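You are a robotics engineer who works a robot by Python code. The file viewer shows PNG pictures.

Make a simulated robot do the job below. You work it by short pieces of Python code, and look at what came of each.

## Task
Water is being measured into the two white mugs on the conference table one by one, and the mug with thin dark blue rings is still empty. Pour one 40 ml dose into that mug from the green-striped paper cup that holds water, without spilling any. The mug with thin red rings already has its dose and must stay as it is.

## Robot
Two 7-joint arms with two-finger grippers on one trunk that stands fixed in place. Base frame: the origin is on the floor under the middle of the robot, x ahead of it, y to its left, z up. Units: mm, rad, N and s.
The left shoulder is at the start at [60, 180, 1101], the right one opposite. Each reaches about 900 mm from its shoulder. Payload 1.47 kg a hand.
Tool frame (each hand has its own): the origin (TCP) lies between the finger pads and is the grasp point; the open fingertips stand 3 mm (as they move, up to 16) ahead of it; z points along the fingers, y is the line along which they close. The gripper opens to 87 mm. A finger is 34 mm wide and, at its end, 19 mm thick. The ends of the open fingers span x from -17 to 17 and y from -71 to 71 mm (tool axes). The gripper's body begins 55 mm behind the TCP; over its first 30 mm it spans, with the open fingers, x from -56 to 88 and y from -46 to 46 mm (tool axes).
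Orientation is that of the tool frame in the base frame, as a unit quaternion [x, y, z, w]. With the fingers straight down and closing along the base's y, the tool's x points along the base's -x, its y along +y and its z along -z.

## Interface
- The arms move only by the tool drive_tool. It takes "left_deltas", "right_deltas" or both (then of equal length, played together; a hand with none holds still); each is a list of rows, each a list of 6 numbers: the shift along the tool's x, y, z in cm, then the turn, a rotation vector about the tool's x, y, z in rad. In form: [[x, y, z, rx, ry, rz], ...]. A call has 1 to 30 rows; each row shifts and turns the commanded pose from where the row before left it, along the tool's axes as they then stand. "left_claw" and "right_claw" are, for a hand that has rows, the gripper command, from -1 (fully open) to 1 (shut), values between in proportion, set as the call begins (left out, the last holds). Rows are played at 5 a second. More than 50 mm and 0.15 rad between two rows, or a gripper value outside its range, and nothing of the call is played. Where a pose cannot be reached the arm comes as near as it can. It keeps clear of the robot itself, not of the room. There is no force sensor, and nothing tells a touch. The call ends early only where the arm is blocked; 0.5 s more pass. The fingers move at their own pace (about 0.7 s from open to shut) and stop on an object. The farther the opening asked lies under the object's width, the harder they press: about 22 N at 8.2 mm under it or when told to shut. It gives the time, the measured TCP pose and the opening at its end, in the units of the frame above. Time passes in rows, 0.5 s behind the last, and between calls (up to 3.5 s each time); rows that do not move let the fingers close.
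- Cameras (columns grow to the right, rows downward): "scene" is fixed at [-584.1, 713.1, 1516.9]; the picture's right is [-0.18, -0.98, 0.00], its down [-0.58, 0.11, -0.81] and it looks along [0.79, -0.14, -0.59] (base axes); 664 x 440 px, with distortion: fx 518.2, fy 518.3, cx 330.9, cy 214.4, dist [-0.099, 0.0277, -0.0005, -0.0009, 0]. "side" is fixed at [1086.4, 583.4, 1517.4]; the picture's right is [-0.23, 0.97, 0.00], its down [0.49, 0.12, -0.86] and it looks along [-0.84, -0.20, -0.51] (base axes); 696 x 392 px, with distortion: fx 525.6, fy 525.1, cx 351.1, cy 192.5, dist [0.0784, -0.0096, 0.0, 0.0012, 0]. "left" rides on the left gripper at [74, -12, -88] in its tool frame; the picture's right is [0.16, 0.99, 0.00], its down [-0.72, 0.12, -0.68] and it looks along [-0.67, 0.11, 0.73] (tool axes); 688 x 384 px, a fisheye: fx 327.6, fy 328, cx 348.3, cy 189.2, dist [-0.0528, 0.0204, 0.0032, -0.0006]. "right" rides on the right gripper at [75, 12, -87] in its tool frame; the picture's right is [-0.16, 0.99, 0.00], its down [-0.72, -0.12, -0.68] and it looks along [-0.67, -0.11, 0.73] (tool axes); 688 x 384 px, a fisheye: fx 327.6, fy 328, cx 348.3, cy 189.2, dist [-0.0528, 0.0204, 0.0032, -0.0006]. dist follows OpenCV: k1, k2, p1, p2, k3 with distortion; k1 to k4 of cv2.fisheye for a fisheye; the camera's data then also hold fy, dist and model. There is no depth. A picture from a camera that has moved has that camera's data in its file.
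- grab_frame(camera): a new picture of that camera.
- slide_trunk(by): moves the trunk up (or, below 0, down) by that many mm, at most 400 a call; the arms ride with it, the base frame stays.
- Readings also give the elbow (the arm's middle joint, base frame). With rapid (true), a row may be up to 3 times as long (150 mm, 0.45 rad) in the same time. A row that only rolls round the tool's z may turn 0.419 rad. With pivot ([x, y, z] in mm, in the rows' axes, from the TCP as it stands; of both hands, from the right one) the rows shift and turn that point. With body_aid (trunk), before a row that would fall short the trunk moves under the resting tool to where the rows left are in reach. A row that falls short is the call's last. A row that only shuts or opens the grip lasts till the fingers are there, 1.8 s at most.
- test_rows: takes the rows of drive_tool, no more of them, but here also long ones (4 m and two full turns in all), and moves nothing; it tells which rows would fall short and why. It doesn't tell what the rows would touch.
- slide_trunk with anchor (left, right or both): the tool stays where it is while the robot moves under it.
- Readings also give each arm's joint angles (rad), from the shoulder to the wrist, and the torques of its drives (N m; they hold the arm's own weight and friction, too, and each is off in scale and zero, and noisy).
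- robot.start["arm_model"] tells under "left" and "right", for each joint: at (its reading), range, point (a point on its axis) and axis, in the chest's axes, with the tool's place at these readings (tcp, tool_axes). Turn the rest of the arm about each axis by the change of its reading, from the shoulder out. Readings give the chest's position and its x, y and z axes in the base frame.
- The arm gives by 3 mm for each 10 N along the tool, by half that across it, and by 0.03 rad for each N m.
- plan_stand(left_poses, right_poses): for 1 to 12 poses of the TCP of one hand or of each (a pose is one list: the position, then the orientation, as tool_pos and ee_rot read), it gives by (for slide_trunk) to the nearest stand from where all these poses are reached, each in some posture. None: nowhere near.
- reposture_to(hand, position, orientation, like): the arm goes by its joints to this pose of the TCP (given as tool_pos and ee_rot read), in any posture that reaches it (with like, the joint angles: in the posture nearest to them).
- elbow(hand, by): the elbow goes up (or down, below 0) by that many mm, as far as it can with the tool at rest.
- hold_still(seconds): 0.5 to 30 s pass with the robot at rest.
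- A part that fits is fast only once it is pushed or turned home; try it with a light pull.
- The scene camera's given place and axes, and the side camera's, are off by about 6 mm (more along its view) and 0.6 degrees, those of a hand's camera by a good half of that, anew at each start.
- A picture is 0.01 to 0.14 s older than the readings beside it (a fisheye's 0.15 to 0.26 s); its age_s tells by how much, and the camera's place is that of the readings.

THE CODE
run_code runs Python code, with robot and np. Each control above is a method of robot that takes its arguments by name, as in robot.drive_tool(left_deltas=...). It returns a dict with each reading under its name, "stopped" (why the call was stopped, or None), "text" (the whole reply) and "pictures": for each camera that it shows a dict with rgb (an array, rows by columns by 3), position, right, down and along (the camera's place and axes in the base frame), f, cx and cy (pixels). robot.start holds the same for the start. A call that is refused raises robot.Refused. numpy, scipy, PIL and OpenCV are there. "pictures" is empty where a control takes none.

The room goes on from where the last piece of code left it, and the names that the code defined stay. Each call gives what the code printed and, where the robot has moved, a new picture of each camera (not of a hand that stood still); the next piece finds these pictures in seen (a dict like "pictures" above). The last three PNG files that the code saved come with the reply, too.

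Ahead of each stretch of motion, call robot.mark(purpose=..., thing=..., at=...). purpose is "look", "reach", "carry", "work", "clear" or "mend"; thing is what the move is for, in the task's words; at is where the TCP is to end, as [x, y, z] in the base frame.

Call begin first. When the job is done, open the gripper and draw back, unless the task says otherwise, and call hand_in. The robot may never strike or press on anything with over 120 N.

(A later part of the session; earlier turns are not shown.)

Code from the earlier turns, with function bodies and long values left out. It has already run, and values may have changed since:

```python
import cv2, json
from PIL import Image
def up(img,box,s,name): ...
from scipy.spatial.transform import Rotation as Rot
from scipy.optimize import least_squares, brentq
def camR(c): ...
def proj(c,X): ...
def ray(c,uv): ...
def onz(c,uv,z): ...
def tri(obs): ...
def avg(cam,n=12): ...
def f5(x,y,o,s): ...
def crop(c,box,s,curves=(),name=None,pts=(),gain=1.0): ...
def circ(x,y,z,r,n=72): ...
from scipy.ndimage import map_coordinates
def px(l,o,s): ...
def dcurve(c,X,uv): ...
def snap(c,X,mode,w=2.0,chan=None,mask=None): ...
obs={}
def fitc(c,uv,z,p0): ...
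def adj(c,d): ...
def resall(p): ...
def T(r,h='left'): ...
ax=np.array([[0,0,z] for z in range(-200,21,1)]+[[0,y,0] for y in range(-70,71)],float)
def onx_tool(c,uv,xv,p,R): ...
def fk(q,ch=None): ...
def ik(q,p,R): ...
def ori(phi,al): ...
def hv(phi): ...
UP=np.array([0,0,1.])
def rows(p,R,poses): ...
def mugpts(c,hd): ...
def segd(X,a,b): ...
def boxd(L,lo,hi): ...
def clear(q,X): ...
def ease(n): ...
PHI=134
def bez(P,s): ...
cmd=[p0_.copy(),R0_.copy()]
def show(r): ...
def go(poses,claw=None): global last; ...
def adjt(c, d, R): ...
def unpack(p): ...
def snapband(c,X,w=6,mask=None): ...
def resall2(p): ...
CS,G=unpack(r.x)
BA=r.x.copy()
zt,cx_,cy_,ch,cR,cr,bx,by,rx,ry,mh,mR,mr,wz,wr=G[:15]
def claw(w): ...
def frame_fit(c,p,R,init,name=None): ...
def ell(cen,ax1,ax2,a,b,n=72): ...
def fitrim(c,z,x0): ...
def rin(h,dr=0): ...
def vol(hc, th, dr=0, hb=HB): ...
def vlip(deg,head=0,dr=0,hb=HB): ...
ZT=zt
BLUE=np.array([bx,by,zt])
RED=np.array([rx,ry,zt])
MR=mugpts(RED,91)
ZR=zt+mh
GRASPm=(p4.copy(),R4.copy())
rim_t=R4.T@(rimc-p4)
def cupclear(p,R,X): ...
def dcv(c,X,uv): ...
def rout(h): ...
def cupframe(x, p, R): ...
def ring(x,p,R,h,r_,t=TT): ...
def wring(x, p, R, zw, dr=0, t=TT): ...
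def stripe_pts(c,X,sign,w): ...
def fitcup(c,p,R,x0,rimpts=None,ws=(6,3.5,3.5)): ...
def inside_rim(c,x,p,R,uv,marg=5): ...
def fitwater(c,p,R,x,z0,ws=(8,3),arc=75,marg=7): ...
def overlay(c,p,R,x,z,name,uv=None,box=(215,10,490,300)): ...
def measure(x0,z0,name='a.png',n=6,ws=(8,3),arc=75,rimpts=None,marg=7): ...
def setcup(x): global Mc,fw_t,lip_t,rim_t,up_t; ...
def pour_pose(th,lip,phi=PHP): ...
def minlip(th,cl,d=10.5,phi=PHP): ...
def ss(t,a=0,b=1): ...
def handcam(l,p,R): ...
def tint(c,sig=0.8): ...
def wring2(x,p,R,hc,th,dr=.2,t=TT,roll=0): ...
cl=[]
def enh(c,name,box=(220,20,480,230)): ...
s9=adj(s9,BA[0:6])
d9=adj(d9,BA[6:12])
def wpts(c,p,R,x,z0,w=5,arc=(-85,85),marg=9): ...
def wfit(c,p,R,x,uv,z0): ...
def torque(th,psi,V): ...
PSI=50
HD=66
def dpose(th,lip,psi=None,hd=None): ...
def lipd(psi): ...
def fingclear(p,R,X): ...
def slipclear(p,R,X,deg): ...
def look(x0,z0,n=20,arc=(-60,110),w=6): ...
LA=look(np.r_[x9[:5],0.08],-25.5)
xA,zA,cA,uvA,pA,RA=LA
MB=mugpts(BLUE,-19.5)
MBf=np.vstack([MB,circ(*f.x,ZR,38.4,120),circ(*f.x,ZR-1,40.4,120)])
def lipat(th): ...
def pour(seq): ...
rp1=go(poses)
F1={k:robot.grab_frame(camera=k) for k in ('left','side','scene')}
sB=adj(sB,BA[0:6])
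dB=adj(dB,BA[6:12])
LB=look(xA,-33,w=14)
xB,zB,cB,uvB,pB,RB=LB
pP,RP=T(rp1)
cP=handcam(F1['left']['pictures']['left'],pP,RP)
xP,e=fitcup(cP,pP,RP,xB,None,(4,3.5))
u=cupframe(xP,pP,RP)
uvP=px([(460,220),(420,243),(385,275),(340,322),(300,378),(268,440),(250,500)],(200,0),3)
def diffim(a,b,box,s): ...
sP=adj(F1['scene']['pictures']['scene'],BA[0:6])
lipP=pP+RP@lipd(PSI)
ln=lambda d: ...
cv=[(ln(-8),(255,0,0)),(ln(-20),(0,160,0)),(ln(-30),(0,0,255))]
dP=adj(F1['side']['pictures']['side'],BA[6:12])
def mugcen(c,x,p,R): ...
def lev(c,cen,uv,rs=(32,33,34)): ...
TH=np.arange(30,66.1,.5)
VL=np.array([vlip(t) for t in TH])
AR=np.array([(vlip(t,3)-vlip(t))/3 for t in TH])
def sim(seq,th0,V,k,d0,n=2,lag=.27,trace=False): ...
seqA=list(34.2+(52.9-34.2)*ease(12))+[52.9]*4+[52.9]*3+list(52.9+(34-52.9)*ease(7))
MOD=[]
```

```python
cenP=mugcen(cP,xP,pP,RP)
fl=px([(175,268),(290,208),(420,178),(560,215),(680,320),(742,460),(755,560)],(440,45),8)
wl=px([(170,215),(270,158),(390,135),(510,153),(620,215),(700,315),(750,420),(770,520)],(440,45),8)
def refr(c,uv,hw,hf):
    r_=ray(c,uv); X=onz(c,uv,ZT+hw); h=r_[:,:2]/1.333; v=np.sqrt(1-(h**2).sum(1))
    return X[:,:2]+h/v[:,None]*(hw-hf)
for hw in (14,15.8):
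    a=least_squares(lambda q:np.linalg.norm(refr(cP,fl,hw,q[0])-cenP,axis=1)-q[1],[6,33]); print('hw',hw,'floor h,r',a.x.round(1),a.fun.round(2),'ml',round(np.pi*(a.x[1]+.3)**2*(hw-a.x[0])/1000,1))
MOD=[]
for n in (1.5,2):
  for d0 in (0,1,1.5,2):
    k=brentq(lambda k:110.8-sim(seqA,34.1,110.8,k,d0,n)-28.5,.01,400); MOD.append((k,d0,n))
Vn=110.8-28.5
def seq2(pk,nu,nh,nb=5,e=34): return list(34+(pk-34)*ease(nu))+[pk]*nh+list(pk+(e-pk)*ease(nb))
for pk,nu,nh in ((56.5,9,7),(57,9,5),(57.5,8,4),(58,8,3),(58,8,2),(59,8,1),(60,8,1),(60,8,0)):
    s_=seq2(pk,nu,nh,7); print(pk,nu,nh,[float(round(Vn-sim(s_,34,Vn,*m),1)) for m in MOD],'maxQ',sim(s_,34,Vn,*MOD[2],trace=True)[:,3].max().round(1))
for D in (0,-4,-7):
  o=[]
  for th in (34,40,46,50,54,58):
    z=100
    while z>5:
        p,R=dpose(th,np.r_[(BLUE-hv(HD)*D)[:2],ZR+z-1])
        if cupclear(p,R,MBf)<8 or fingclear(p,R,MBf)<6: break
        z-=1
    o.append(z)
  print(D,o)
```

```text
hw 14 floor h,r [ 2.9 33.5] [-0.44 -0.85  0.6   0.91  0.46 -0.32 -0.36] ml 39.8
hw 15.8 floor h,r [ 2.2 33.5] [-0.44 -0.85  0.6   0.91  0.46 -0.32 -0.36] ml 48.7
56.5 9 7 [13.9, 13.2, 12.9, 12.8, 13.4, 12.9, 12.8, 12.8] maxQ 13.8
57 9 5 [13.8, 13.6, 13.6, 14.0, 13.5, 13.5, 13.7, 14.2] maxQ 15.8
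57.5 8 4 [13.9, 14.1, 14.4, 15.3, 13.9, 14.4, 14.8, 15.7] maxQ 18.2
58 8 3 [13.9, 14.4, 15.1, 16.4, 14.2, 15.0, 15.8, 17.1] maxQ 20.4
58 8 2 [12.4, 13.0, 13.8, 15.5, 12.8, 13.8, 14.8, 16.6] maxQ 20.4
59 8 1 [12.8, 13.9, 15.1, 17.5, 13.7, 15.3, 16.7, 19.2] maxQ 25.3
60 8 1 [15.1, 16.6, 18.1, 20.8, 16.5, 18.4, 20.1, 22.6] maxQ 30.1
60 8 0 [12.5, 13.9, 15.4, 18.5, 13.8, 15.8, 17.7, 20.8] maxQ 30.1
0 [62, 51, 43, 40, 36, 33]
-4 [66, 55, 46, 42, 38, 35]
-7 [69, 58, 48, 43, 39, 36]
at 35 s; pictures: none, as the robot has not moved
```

```python
last=robot.hold_still(seconds=4); show(last)
LC=look(xB,-33.4,n=30,w=6)
xC,zC,cC,uvC,pC,RC=LC
Image.fromarray(np.hstack([crop(cA,(455,100,505,165),10,gain=1.6),crop(cB,(455,100,505,165),10,gain=1.6),crop(cC,(455,100,505,165),10,gain=1.6)])).save('c.png')
```

```text
t 38.6 stopped None pos [190.5 577.8 901.1] err [ 0.4 -0.2 -0.6] roterr deg (tool) [ 0.07 -0.12 -0.02] grip 55.7
 q [0.572, 0.513, -0.38, 2.239, -1.646, 0.969, -0.74] tau [-3.76, -16.69, -0.84, -2.26, -0.18, 1.29, 0.04] elbow [227.5, 402.1, 1340.7] chest [30.1, 0.2, 1101.4]
cup [30.267  0.677 -2.045 16.584  0.01   0.091] 0.25 psi 50.0
tilt 34.1 level fit z -33.52 V 78.3 res 1.60 | free fit [43.  18.2 24. ] V 84.5 res 0.90
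tilt 34.1 level fit z -33.56 V 78.2 res 1.35 | free fit [42.8 18.5 24. ] V 84.1 res 0.72
at 39 s; pictures: scene, side, a.png, b.png, c.png
```

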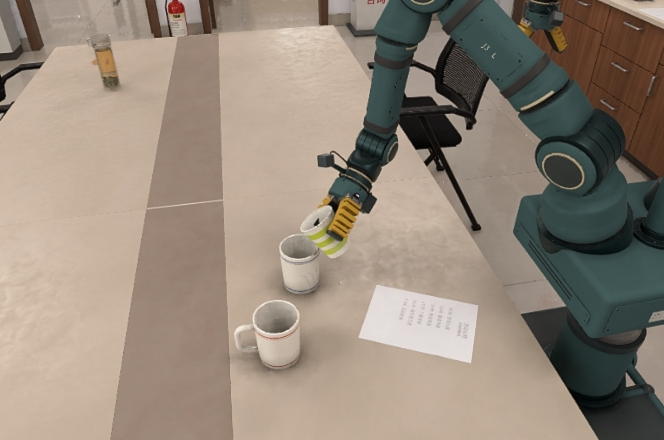

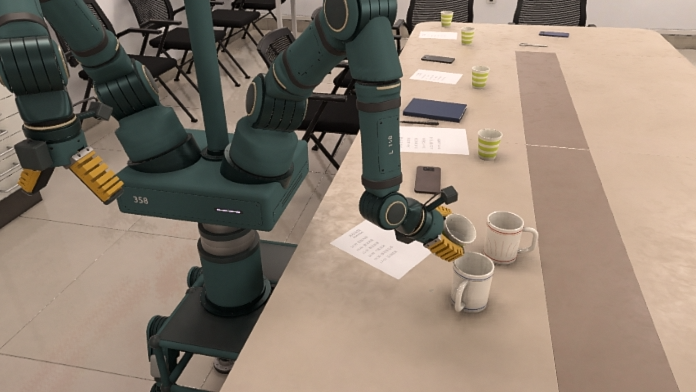

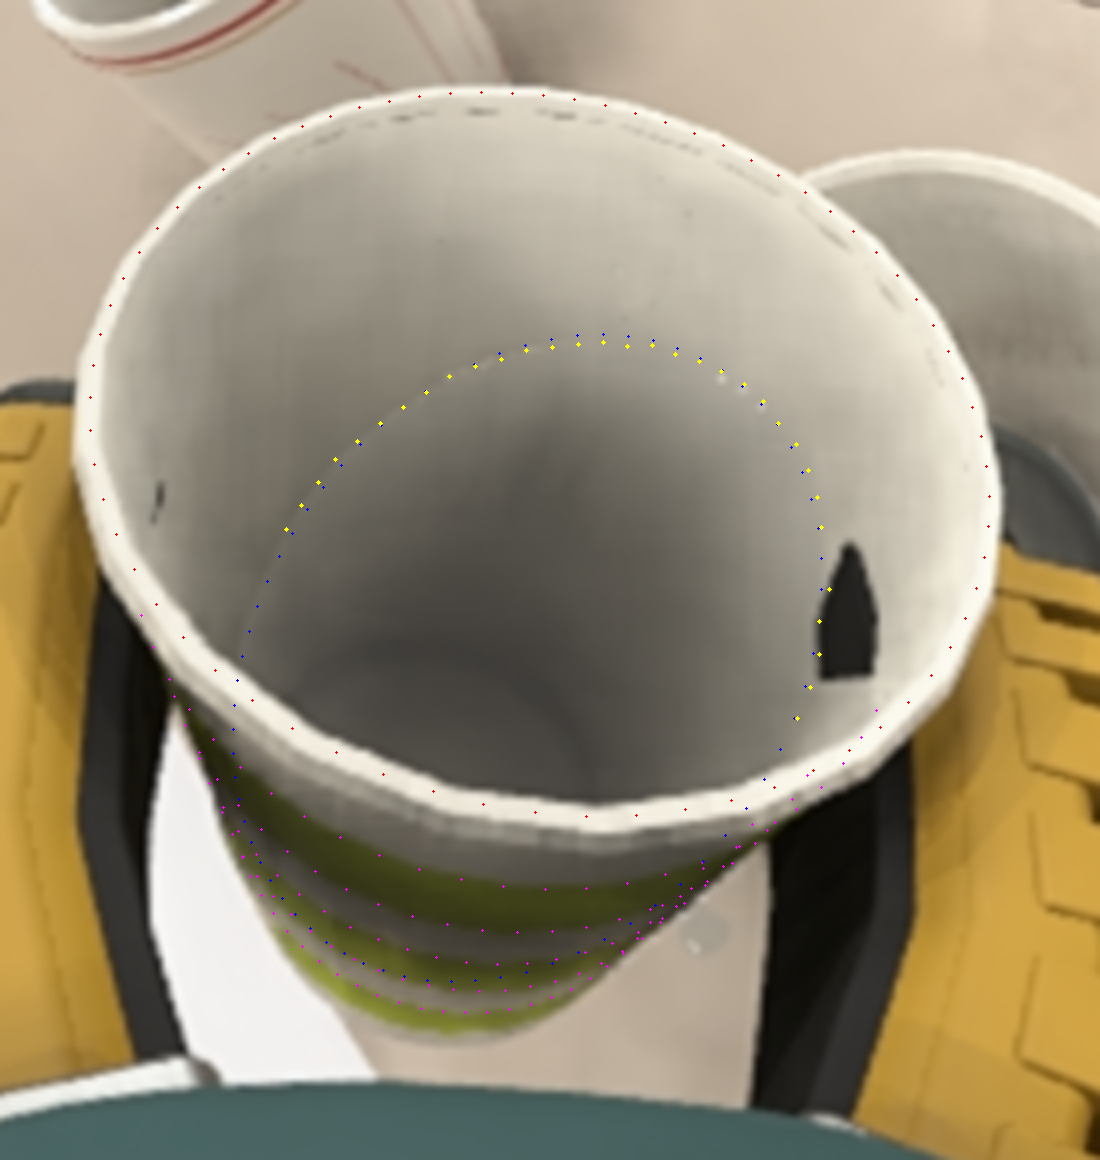

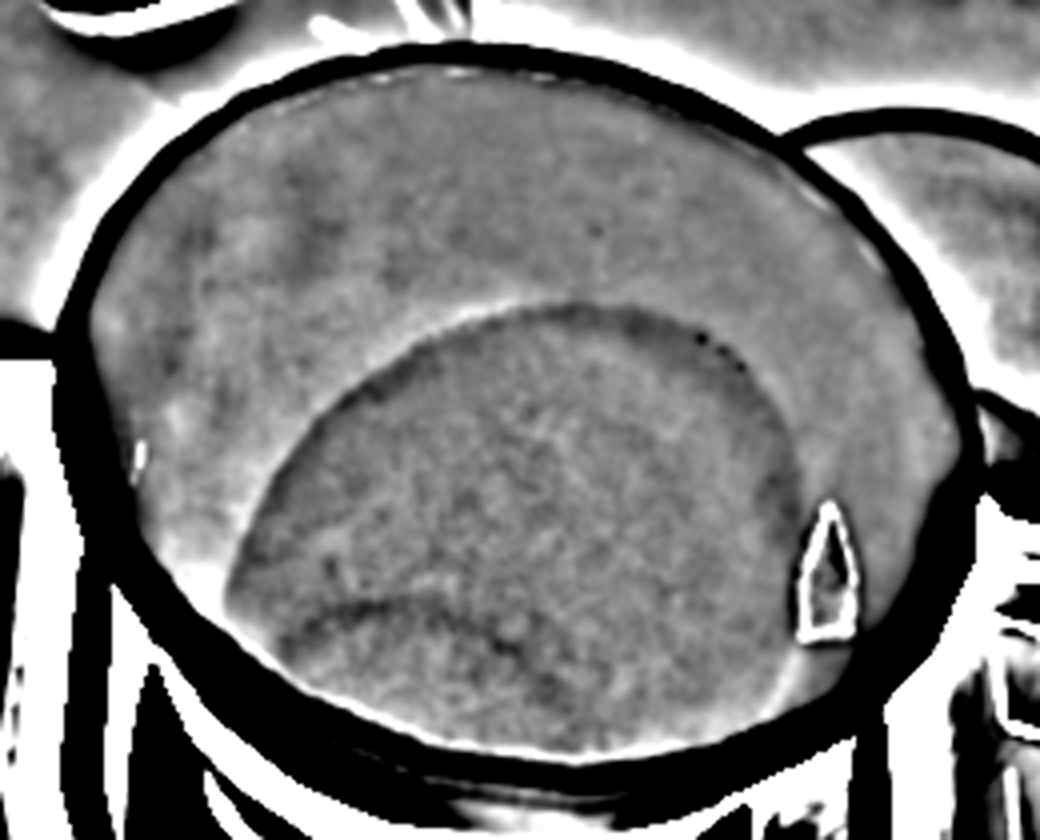

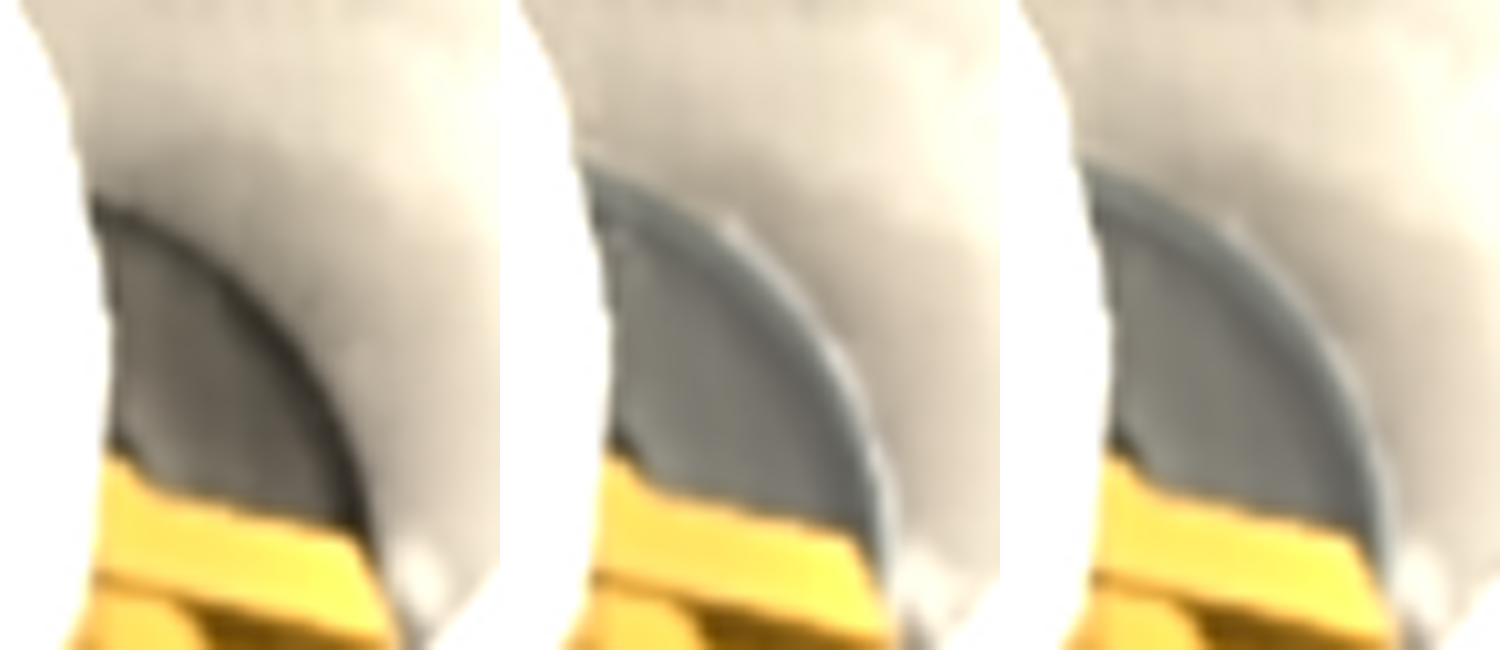

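```python
import matplotlib; matplotlib.use('Agg'); import matplotlib.pyplot as plt
def prof(c,cen,a0,a1,r0=33.5):
    hs_=np.arange(-8,36,.25); aa=np.radians(np.linspace(a0,a1,40)); im=np.array(c['rgb'],float); out=[]
    for h in hs_:
        r_=r0+0.03*(h-5); uv=proj(c,np.c_[cen[0]+r_*np.cos(aa),cen[1]+r_*np.sin(aa),np.full(40,ZT+h)])
        out.append([map_coordinates(im[...,k],[uv[:,1],uv[:,0]],order=3,mode='nearest').mean() for k in range(3)])
    return hs_,np.array(out)
def angof(c,cen,uv,h): X=onz(c,uv,ZT+h); return np.degrees(np.arctan2(X[:,1]-cen[1],X[:,0]-cen[0])).round()
cenA=mugcen(cA,xA,pA,RA); cenC=mugcen(cC,xC,pC,RC)
print(cenA,cenC,angof(cA,cenA,[(467,121),(480,130),(491,150)],6))
cl=CS['lf']; cenb=fitc(cl,obs['bluerim']['lf'],ZR,[bx,by,38.4]); cenr=fitc(cl,obs['redrim']['lf'],ZR,[rx,ry,38.4]); print(cenb,cenr)
print(angof(cl,cenb,[(354,109),(378,109)],5),angof(cl,cenr,[(431,15),(453,12)],18))
a=angof(cA,cenA,[(467,121),(480,130),(491,150)],6); ab=angof(cl,cenb,[(356,110),(375,110)],5); ar=angof(cl,cenr,[(433,16),(451,14)],18)
fig,ax=plt.subplots(2,2,figsize=(14,9))
for nm,c,cen,a0,a1,j in (('A dry',cA,cenA,a[0],a[1],0),('C wet',cC,cenC,a[0],a[1],0),('start blue dry',cl,cenb,*ab,1),('start red',cl,cenr,*ar,1)):
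    h,v=prof(c,cen,a0,a1); ax[0,j].plot(h,v.mean(1),label=nm); ax[1,j].plot(h,(v[:,0]-v[:,2])/v.sum(1)*300,label=nm)
    print(nm,'px/mm',np.linalg.norm(np.diff(proj(c,[[cen[0]+33.5*np.cos(np.radians((a0+a1)/2)),cen[1]+33.5*np.sin(np.radians((a0+a1)/2)),ZT+h] for h in (10,11)]),axis=0)).round(2))
for q in ax.ravel(): q.grid(); q.legend(); q.set_xticks(range(-8,36,2))
plt.tight_layout(); plt.savefig('a.png',dpi=85); plt.close()
```

```text
Traceback (most recent call last):
  File "code48", line 2, in <module>
    import matplotlib; matplotlib.use('Agg'); import matplotlib.pyplot as plt
    ^^^^^^^^^^^^^^^^^
ModuleNotFoundError: No module named 'matplotlib'
at 39 s; pictures: none, as the robot has not moved
```

```python
def prof(c,cen,a0,a1,r0=33.5):
    hs_=np.arange(-6,30,1.); aa=np.radians(np.linspace(a0,a1,40)); im=np.array(c['rgb'],float); out=[]
    for h in hs_:
        r_=r0+0.03*(h-5); uv=proj(c,np.c_[cen[0]+r_*np.cos(aa),cen[1]+r_*np.sin(aa),np.full(40,ZT+h)])
        out.append([map_coordinates(im[...,k],[uv[:,1],uv[:,0]],order=3,mode='nearest').mean() for k in range(3)])
    return hs_,np.array(out)
def angof(c,cen,uv,h): X=onz(c,uv,ZT+h); return np.degrees(np.arctan2(X[:,1]-cen[1],X[:,0]-cen[0])).round()
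cenA=mugcen(cA,xA,pA,RA); cenC=mugcen(cC,xC,pC,RC)
cl=CS['lf']; cenb=fitc(cl,obs['bluerim']['lf'],ZR,[bx,by,38.4]); cenr=fitc(cl,obs['redrim']['lf'],ZR,[rx,ry,38.4]); print(cenA,cenC,cenb,cenr)
a=angof(cA,cenA,[(467,121),(476,127),(486,140),(491,150)],6); ab=angof(cl,cenb,[(356,110),(375,110)],5); ar=angof(cl,cenr,[(433,16),(451,14)],18); print(a,ab,ar)
cols=[]
for nm,c,cen,a0,a1 in (('A dry1',cA,cenA,a[0],a[1]),('C wet1',cC,cenC,a[0],a[1]),('A dry2',cA,cenA,a[2],a[3]),('C wet2',cC,cenC,a[2],a[3]),('start blue dry',cl,cenb,*ab),('start red',cl,cenr,*ar)):
    h,v=prof(c,cen,a0,a1); cols+=[v.mean(1),(v[:,0]-v[:,2])/v.sum(1)*300]
    print(nm,'px/mm',np.linalg.norm(np.diff(proj(c,[[cen[0]+33.5*np.cos(np.radians((a0+a1)/2)),cen[1]+33.5*np.sin(np.radians((a0+a1)/2)),ZT+h] for h in (10,11)]),axis=0)).round(2))
for row in np.c_[h,np.array(cols).T]: print('%3d |'%row[0],' | '.join('%4.0f %4.1f'%(row[i],row[i+1]) for i in range(1,13,2)))
```

```text
[206.02593905 633.17011213] [206.45297532 632.1790855 ] [206.56177093 631.97057128  38.24491632] [ 29.73223219 697.5048322   38.54130199]
[88. 73. 50. 34.] [-15.  40.] [ 1. 46.]
A dry1 px/mm 0.46
C wet1 px/mm 0.46
A dry2 px/mm 0.41
C wet2 px/mm 0.41
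start blue dry px/mm 0.31
start red px/mm 0.23
 -6 |   62 18.8 |   77  9.7 |   53 45.6 |   86 41.1 |   69 16.7 |   79  8.2
 -5 |   62 18.7 |   77  9.6 |   47 43.2 |   81 36.8 |   67 16.8 |   78  8.1
 -4 |   61 18.7 |   76  9.5 |   42 40.7 |   77 32.5 |   65 16.9 |   77  8.0
 -3 |   60 18.7 |   76  9.5 |   38 38.2 |   73 28.2 |   63 17.2 |   77  7.8
 -2 |   58 18.7 |   75  9.5 |   34 35.6 |   69 24.0 |   61 17.5 |   76  7.6
 -1 |   56 18.7 |   74  9.5 |   32 33.3 |   66 20.1 |   60 17.8 |   76  7.4
  0 |   54 18.9 |   73  9.4 |   31 31.2 |   64 16.6 |   59 18.1 |   76  7.2
  1 |   51 19.2 |   72  9.3 |   31 29.6 |   62 13.7 |   59 18.3 |   76  7.0
  2 |   48 19.9 |   71  9.1 |   31 28.2 |   61 11.3 |   59 18.2 |   77  6.8
  3 |   45 20.8 |   69  9.0 |   34 26.7 |   61  9.5 |   61 18.0 |   77  6.6
  4 |   44 21.8 |   68  8.9 |   37 24.8 |   62  8.1 |   64 17.7 |   78  6.5
  5 |   44 22.1 |   66  8.8 |   43 22.7 |   63  7.2 |   67 17.3 |   79  6.4
  6 |   48 21.2 |   66  8.5 |   50 20.7 |   65  6.4 |   69 17.1 |   80  6.4
  7 |   55 19.7 |   67  8.0 |   58 19.0 |   68  5.8 |   72 17.0 |   81  6.5
  8 |   62 18.5 |   70  7.3 |   67 17.7 |   71  5.5 |   74 16.9 |   82  6.7
  9 |   69 17.7 |   73  6.7 |   75 16.9 |   75  5.2 |   75 17.0 |   83  7.0
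 10 |   75 17.4 |   75  6.3 |   82 16.4 |   80  5.2 |   77 17.0 |   84  7.4
 11 |   79 17.4 |   77  6.4 |   87 16.3 |   85  5.3 |   78 17.1 |   86  7.9
 12 |   82 17.5 |   78  7.1 |   91 16.3 |   91  5.6 |   79 17.2 |   87  8.4
 13 |   85 17.7 |   80  8.2 |   95 16.4 |   98  6.1 |   80 17.3 |   89  9.0
 14 |   87 17.8 |   84  9.7 |   97 16.5 |  104  6.8 |   81 17.5 |   91  9.7
 15 |   89 18.0 |   90 11.3 |  100 16.6 |  110  7.6 |   82 17.6 |   93 10.3
 16 |   91 18.1 |   96 12.9 |  102 16.7 |  115  8.5 |   83 17.6 |   96 10.9
 17 |   93 18.1 |  100 14.3 |  103 16.8 |  117  9.7 |   85 17.6 |   99 11.5
 18 |   95 18.1 |  103 15.6 |  104 16.9 |  117 11.0 |   86 17.5 |  102 12.0
 19 |   97 18.1 |  104 16.7 |  106 17.0 |  116 12.3 |   88 17.4 |  105 12.5
 20 |   98 18.0 |  104 17.4 |  107 17.0 |  114 13.6 |   90 17.3 |  108 12.9
 21 |  100 18.0 |  104 17.8 |  107 17.1 |  113 14.8 |   91 17.2 |  110 13.4
 22 |  101 17.9 |  105 17.9 |  108 17.1 |  112 15.7 |   93 17.1 |  113 13.8
 23 |  103 17.9 |  106 17.8 |  109 17.2 |  111 16.4 |   95 17.1 |  115 14.1
 24 |  105 17.7 |  108 17.7 |  109 17.2 |  111 16.9 |   96 17.0 |  117 14.4
 25 |  107 17.7 |  110 17.6 |  110 17.3 |  112 17.2 |   98 17.0 |  118 14.7
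 26 |  109 17.7 |  112 17.6 |  110 17.3 |  112 17.4 |  100 17.0 |  120 14.9
 27 |  110 17.6 |  114 17.4 |  111 17.4 |  113 17.5 |  101 17.0 |  121 15.1
 28 |  112 17.5 |  115 17.3 |  112 17.4 |  114 17.5 |  103 16.9 |  123 15.3
 29 |  114 17.5 |  117 17.2 |  113 17.5 |  115 17.5 |  105 16.9 |  124 15.4
at 39 s; pictures: none, as the robot has not moved
```

```python
setcup(xC)
Vn=110.8-28.7
for pk,nu,nh in ((56,8,6),(56.2,8,6),(56.4,8,5),(56.6,8,5)):
    s_=seq2(pk,nu,nh,7); print(pk,nu,nh,[float(round(Vn-sim(s_,34,Vn,*m),1)) for m in MOD])
LIP0=BLUE+hv(HD)*5.0
ths=[30,34,40,46,50,54,58,62]; hs=[75,67,57,48,43.5,39.5,36.5,34]
seq=seq2(56.5,9,5,7)
print([float(round(Vn-sim(np.array(seq)-.12,34,Vn,*m),1)) for m in MOD])
off=(cmd[0]+cmd[1]@lipd(PSI))-lipat(34)
poses=[dpose(th,lipat(th)+off*np.array([1-ss(i+1,0,6),1-ss(i+1,0,6),1-ss(i+1,0,4)])) for i,th in enumerate(seq)]
cl=[round(cupclear(p,R,MBf)) for p,R in poses]; fc=[round(fingclear(p,R,MBf)) for p,R in poses]; print(np.round(seq,1),cl,fc)
a=np.array(rows(cmd[0],cmd[1],poses)); print(np.linalg.norm(a[:,3:],axis=1).max())
assert min(cl)>=7 and min(fc)>=6
robot.mark(purpose='work',thing='pour 40 ml of water into the mug with thin dark blue rings',at=[float(v) for v in poses[10][0].round()])
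r=go(poses)
```

```text
56 8 6 [11.6, 10.9, 10.6, 10.6, 11.0, 10.5, 10.5, 10.6]
56.2 8 6 [12.1, 11.5, 11.3, 11.3, 11.6, 11.2, 11.1, 11.3]
56.4 8 5 [11.8, 11.5, 11.4, 11.7, 11.4, 11.3, 11.4, 11.9]
56.6 8 5 [12.4, 12.1, 12.0, 12.4, 12.0, 11.9, 12.1, 12.6]
[11.9, 11.5, 11.4, 11.6, 11.5, 11.3, 11.4, 11.8]
[34.8 36.8 39.8 43.4 47.1 50.7 53.7 55.7 56.5 56.5 56.5 56.5 56.5 56.5
 55.3 52.  47.6 42.9 38.5 35.2 34. ] [10, 12, 12, 12, 10, 10, 11, 11, 12, 12, 12, 12, 12, 12, 11, 11, 10, 9, 9, 9, 8] [12, 13, 14, 12, 9, 8, 7, 8, 8, 8, 8, 8, 8, 8, 7, 8, 9, 13, 17, 21, 23]
0.08357735558019505
t 43.1 stopped None pos [196.  589.3 913.3] err [ 0.6 -0.6 -0.3] roterr deg (tool) [-0.16 -0.06 -0.38] grip 55.7
 q [0.557, 0.49, -0.4, 2.208, -1.614, 0.958, -0.801] tau [-3.71, -16.61, -1.01, -2.64, -0.35, 1.34, 0.04] elbow [223.2, 395.6, 1346.2] chest [30.0, 0.1, 1101.4]
at 43 s; pictures: scene, left, side
```

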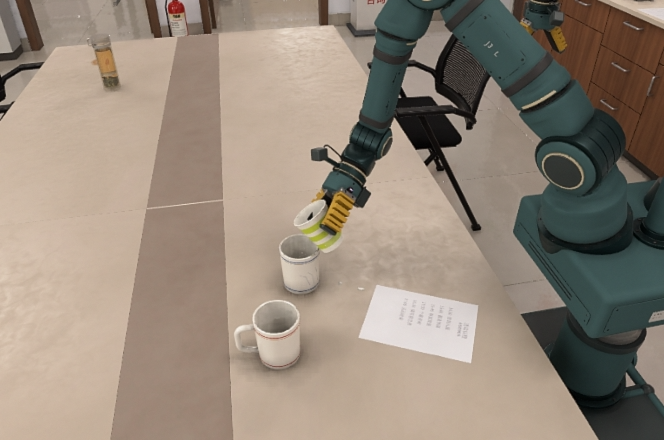

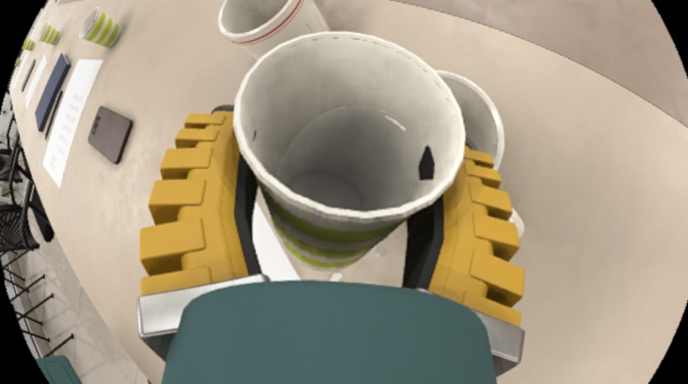

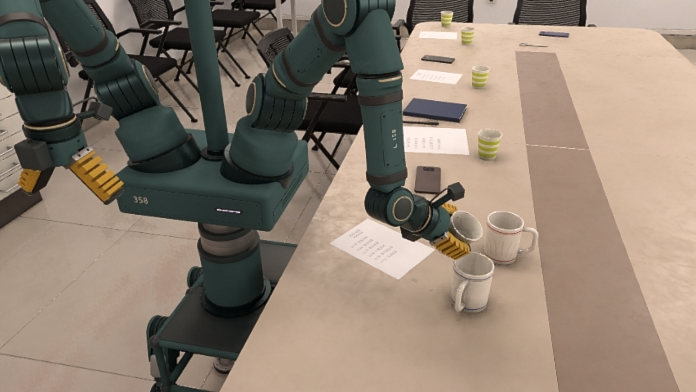

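```python
sD,_=avg('scene',10); dD,_=avg('side',10); sD=adj(sD,BA[0:6]); dD=adj(dD,BA[6:12])
LD=look(xC,-37,n=24,w=8)
xD,zD,cD,uvD,pD,RD=LD
Image.fromarray(np.vstack([np.hstack([diffim(sD,s9,(280,235,400,335),5),crop(sD,(280,235,400,335),5)]),np.hstack([diffim(dD,d9,(380,230,500,330),5),crop(cD,(290,210,410,310),5)])])).save('c.png')
```

```text
cup [30.311  0.679 -2.082 16.609 -0.029  0.091] 0.26 psi 49.5
tilt 33.7 level fit z -36.77 V 68.7 res 2.27 | free fit [39.6 16.7 23.7] V 75.5 res 1.25
tilt 33.7 level fit z -36.78 V 68.7 res 1.47 | free fit [39.  18.1 23.7] V 73.9 res 0.74
at 44 s; pictures: a.png, b.png, c.png
```

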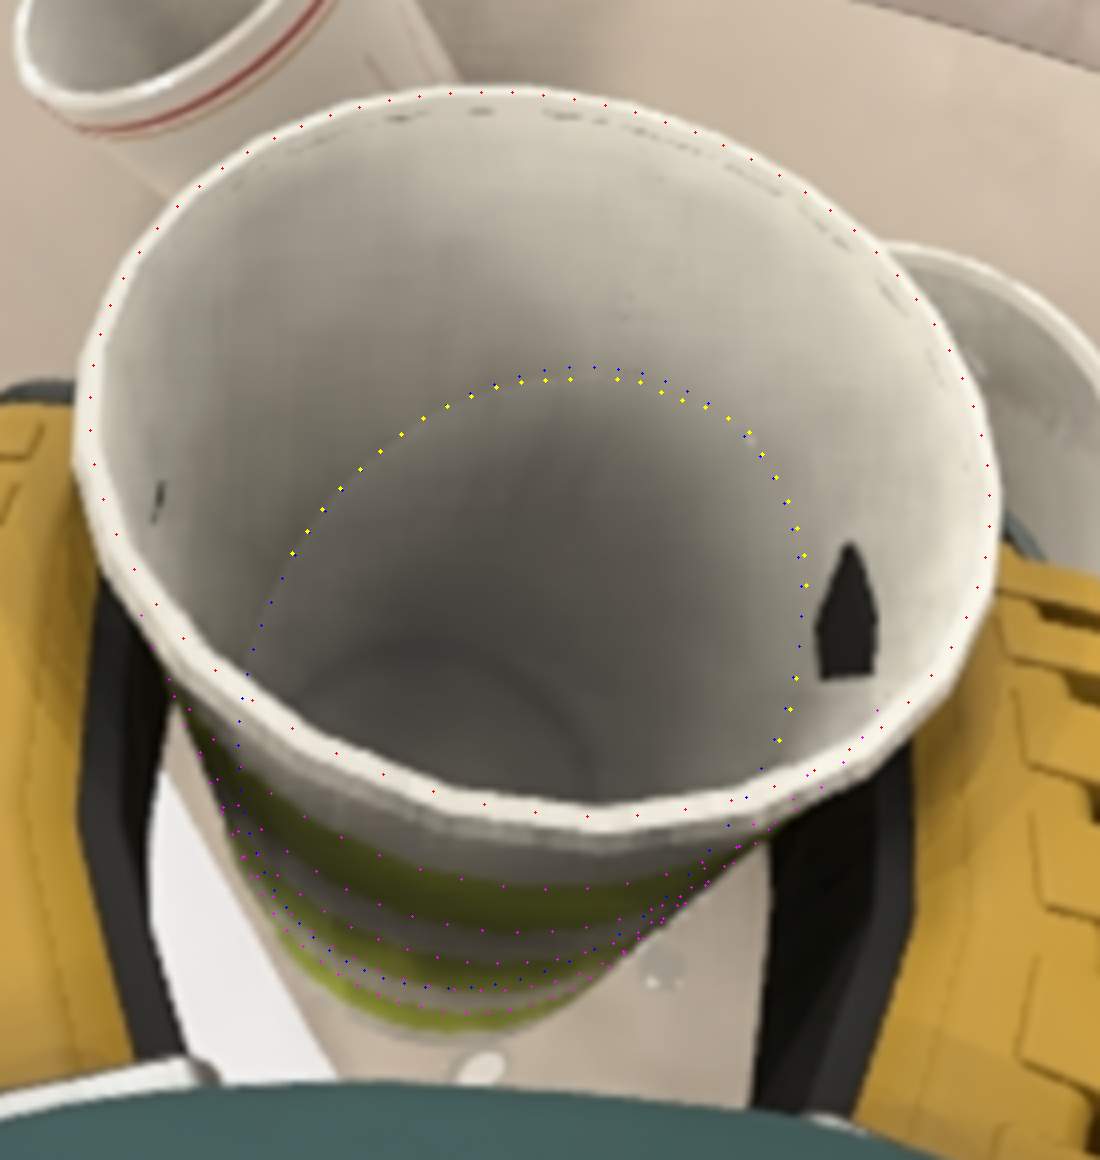

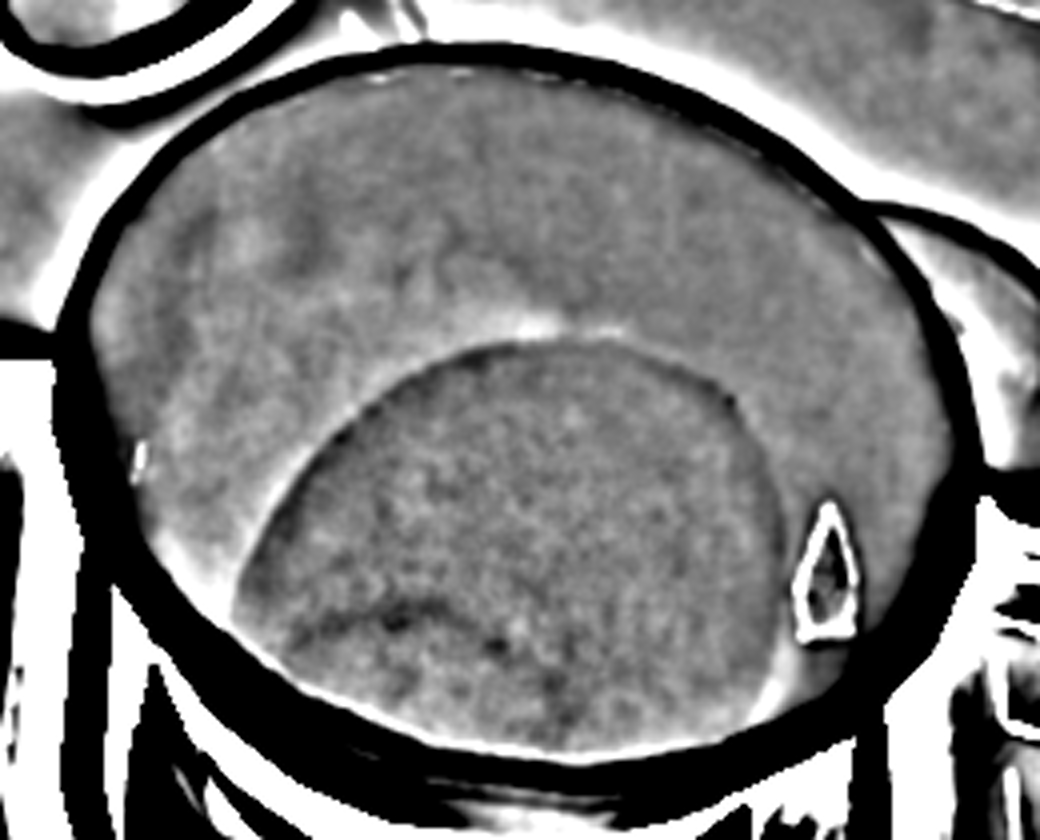

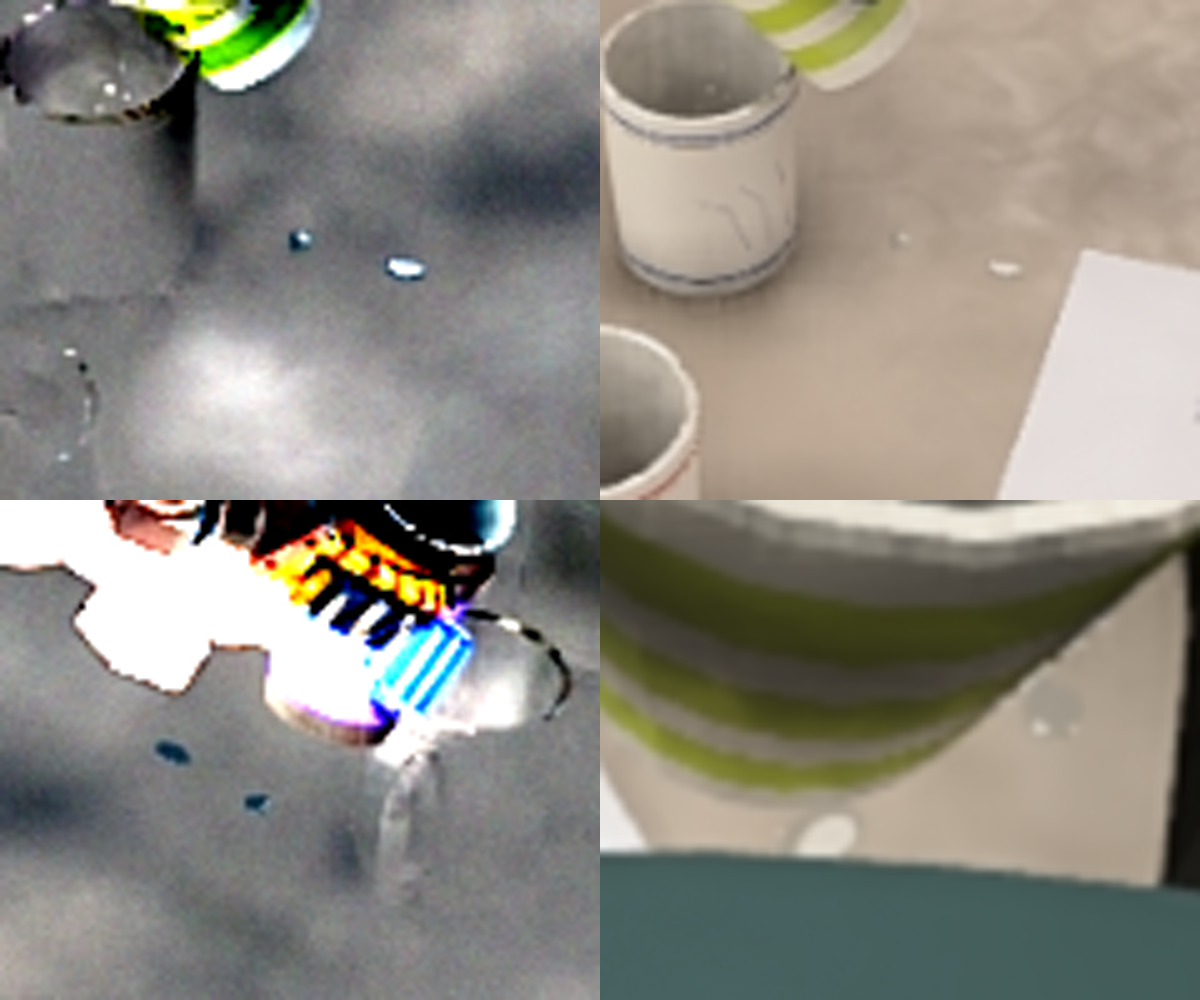

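```python
setcup(xD)
Rs=ori(PHI,0)@Mc.T; ps=np.array([19.0,899.0,ZT+ch])-Rs@rim_t; print(ps,GRASPm[0])
a,Ra=cmd[0].copy(),cmd[1].copy(); rv=Rot.from_matrix(Ra.T@Rs).as_rotvec(); print(np.degrees(np.linalg.norm(rv)))
pe=ps+UP*13+np.array([0,.5,1.0]); N=30; poses=[]; ztop=ps[2]+mh+26
for t in np.arange(1,N+1)/N:
    s=ss(t,.06,.80)
    z=a[2]+(ztop-a[2])*ss(t,0,.2)+(pe[2]-ztop)*ss(t,.58,1)
    poses.append((np.r_[a[:2]+(pe[:2]-a[:2])*s,z],Ra@Rot.from_rotvec(rv*ss(t,0,.36)).as_matrix()))
q=np.array(last['left_joint angles']); o=[]
for p,R in poses:
    q,e=ik(q,p,R); o.append((round(clear(q,MB)),round(clear(q,MR)),round(cupclear(p,R,MBf)),round(cupclear(p,R,MR)),round(np.hypot(*((p+R@rim_t)-RED)[:2]))))
o=np.array(o); print(o.T)
print(robot.test_rows(left_deltas=rows(a,Ra,poses))['text'])
back_poses=poses
```

```text
[ 23.13295229 893.72041234 801.63571518] [ 23.1 895.1 799.8]
38.30052390710773
[[ 18  21  25  31  38  42  47  47  46  45  45  43  48  55  64  66  67  70
   72  72  71  68  63  57  49  44  39  37  35  35]
 [147 149 149 145 138 128 115 100  85  71  60  57  57  57  57  61  62  65
   68  67  64  58  51  44  38  36  36  34  33  33]
 [  8   9  12  16  19  21  22  24  26  34  50  71  92 115 137 159 179 198
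  215 229 240 248 252 252 250 249 248 248 248 248]
 [131 131 129 124 115 103  89  75  61  50  41  36  36  39  47  54  60  68
   77  84  92  98 101 101  99  98  96  95  94  94]
 [191 190 188 182 173 163 150 136 122 109  98  91  91  96 106 119 134 149
  163 176 187 195 200 202 202 202 202 202 202 202]]
every row is in reach
at 44 s; pictures: scene, side
```

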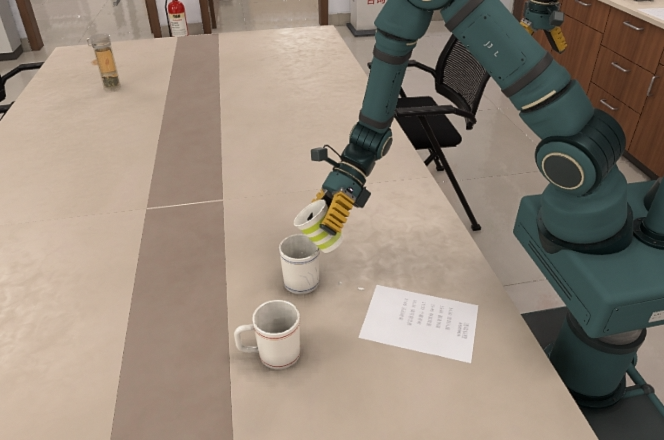

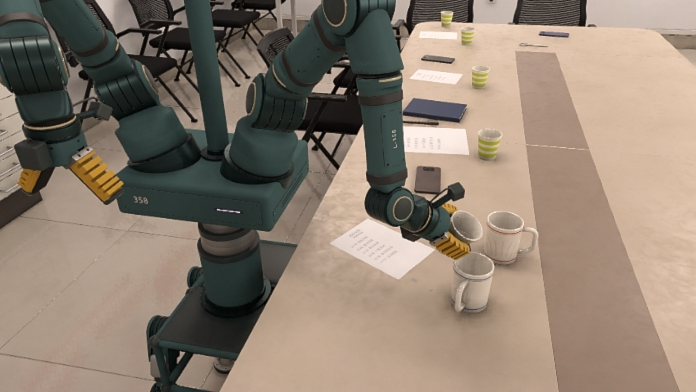

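```python
robot.mark(purpose='carry',thing='green-striped paper cup that holds water',at=[float(v) for v in ps.round()])
r=go(back_poses)
pE,RE=T(last); lE,_=avg('left',16); cE=handcam(lE,pE,RE); xE,e=fitcup(cE,pE,RE,xD,None,(9,5,3.5)); u=cupframe(xE,pE,RE)
print(xE.round(2),e,'up',u[3].round(3),'rim',u[0].round(1),'lowest',ring(xE,pE,RE,0,25)[:,2].min()-ZT)
overlay(cE,pE,RE,xE,-41.5,'a.png')
```

```text
t 50.0 stopped None pos [ 23.4 892.7 814.8] err [ 0.3 -1.5 -0.8] roterr deg (tool) [-0.02 -0.18 -0.  ] grip 55.7
 q [1.157, 1.126, -0.541, 1.126, -1.641, 0.738, -0.518] tau [-1.63, -26.18, -5.25, -5.67, -0.53, 1.35, 0.06] elbow [181.6, 526.4, 1110.7] chest [30.1, 0.2, 1101.3]
[30.53  0.71 -2.31 16.58 -0.03  0.1 ] 0.20695149976029664 up [-0.003  0.003  1.   ] rim [ 19.3 898.  844.7] lowest 13.329175507906598
at 50 s; pictures: scene, left, side, a.png
```

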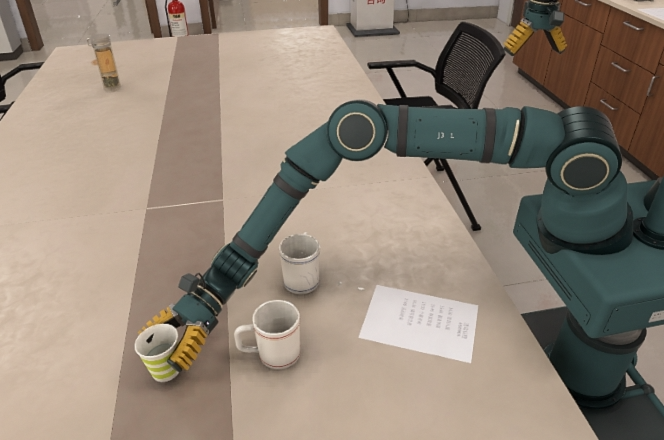

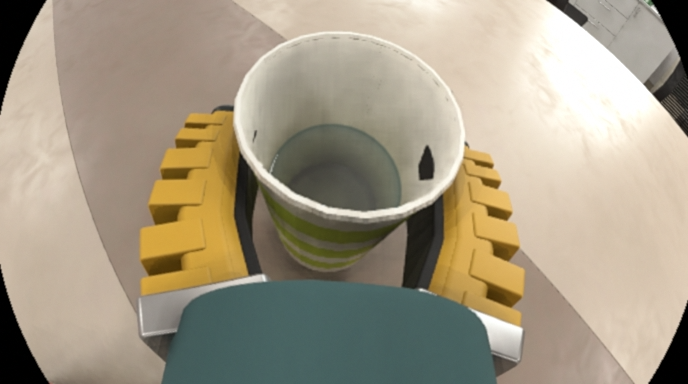

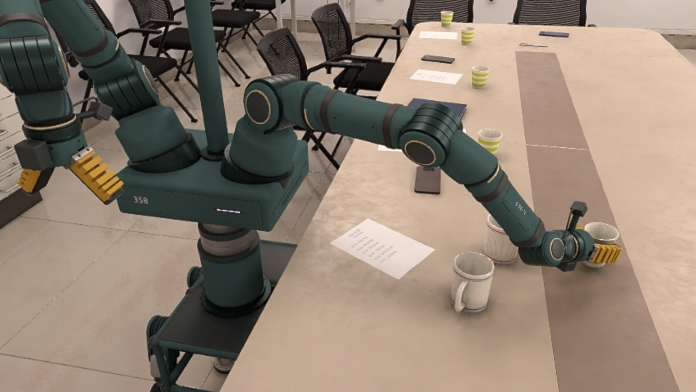

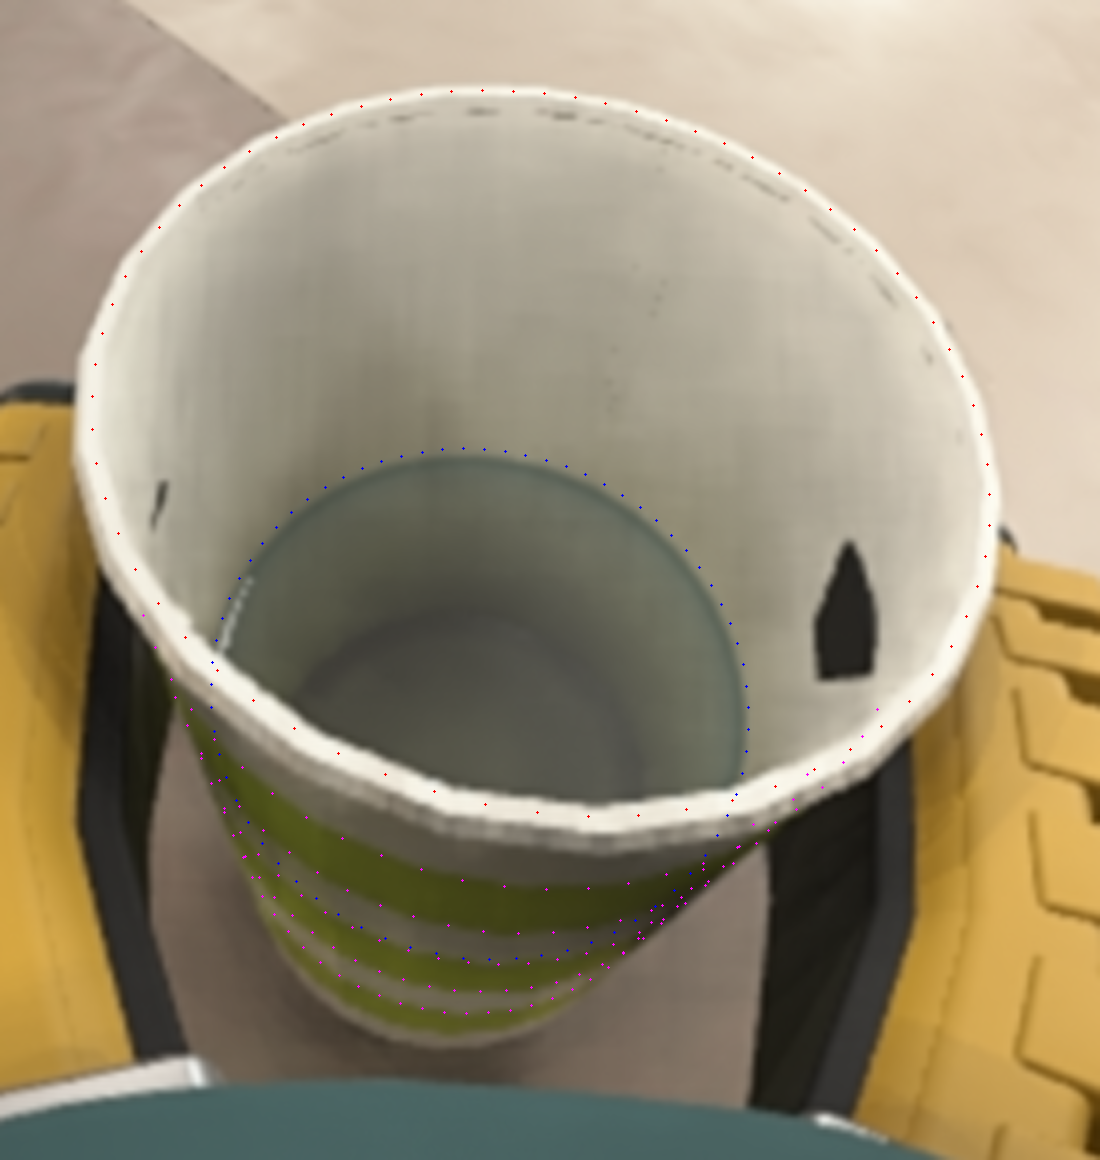

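```python
w=fitwater(cE,pE,RE,xE,-42,(5,3)); print(np.round(w[:4],2),'gone',110.8-w[2])
a=least_squares(lambda q:dcv(cE,wring(xE,pE,RE,q[0],q[1])[0],w[4]),[w[0],.2],loss='soft_l1',f_scale=.4); print(a.x,110.8-vol(ch+a.x[0],0))
```

```text
[-42.44   0.21  70.92   0.16] gone 39.88162798513372
[-42.85804999   0.58133854] 40.98459017200483
at 50 s; pictures: none, as the robot has not moved
```

```python
a=cmd[0].copy(); Rk=cmd[1].copy()
r=go([(a+np.array([0,.5,-14.2])*s,Rk) for s in ease(5)])
pF,RF=T(r); print('bottom above table',(pF+RF@np.array(xE[:3]))[2]-ch-ZT)
assert (pF+RF@np.array(xE[:3]))[2]-ch-ZT<1.2
fin=cmd[0]-hv(PHI)*45+UP*150
robot.mark(purpose='clear',thing='green-striped paper cup that holds water',at=[float(v) for v in fin.round()])
r=go([(cmd[0].copy(),Rk)],-1)
```

```text
t 51.2 stopped None pos [ 23.7 893.8 801. ] err [ 0.6 -0.9 -0.4] roterr deg (tool) [ 0.06 -0.01 -0.02] grip 55.7
 q [1.169, 1.161, -0.536, 1.087, -1.63, 0.744, -0.522] tau [-1.7, -25.7, -4.68, -5.05, -0.47, 1.1, 0.04] elbow [178.1, 525.5, 1099.4] chest [30.2, -0.0, 1101.3]
bottom above table -0.3586139869237286
t 52.0 stopped None pos [ 23.7 892.8 799.5] err [ 0.6 -1.9 -1.9] roterr deg (tool) [-0.01 -0.04  0.06] grip 86.8
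 q [1.169, 1.164, -0.536, 1.086, -1.63, 0.744, -0.52] tau [-1.71, -26.29, -4.57, -5.17, -0.46, 1.18, 0.03] elbow [176.1, 525.4, 1096.3] chest [30.1, -0.0, 1101.3]
at 52 s; pictures: scene, left, side
```

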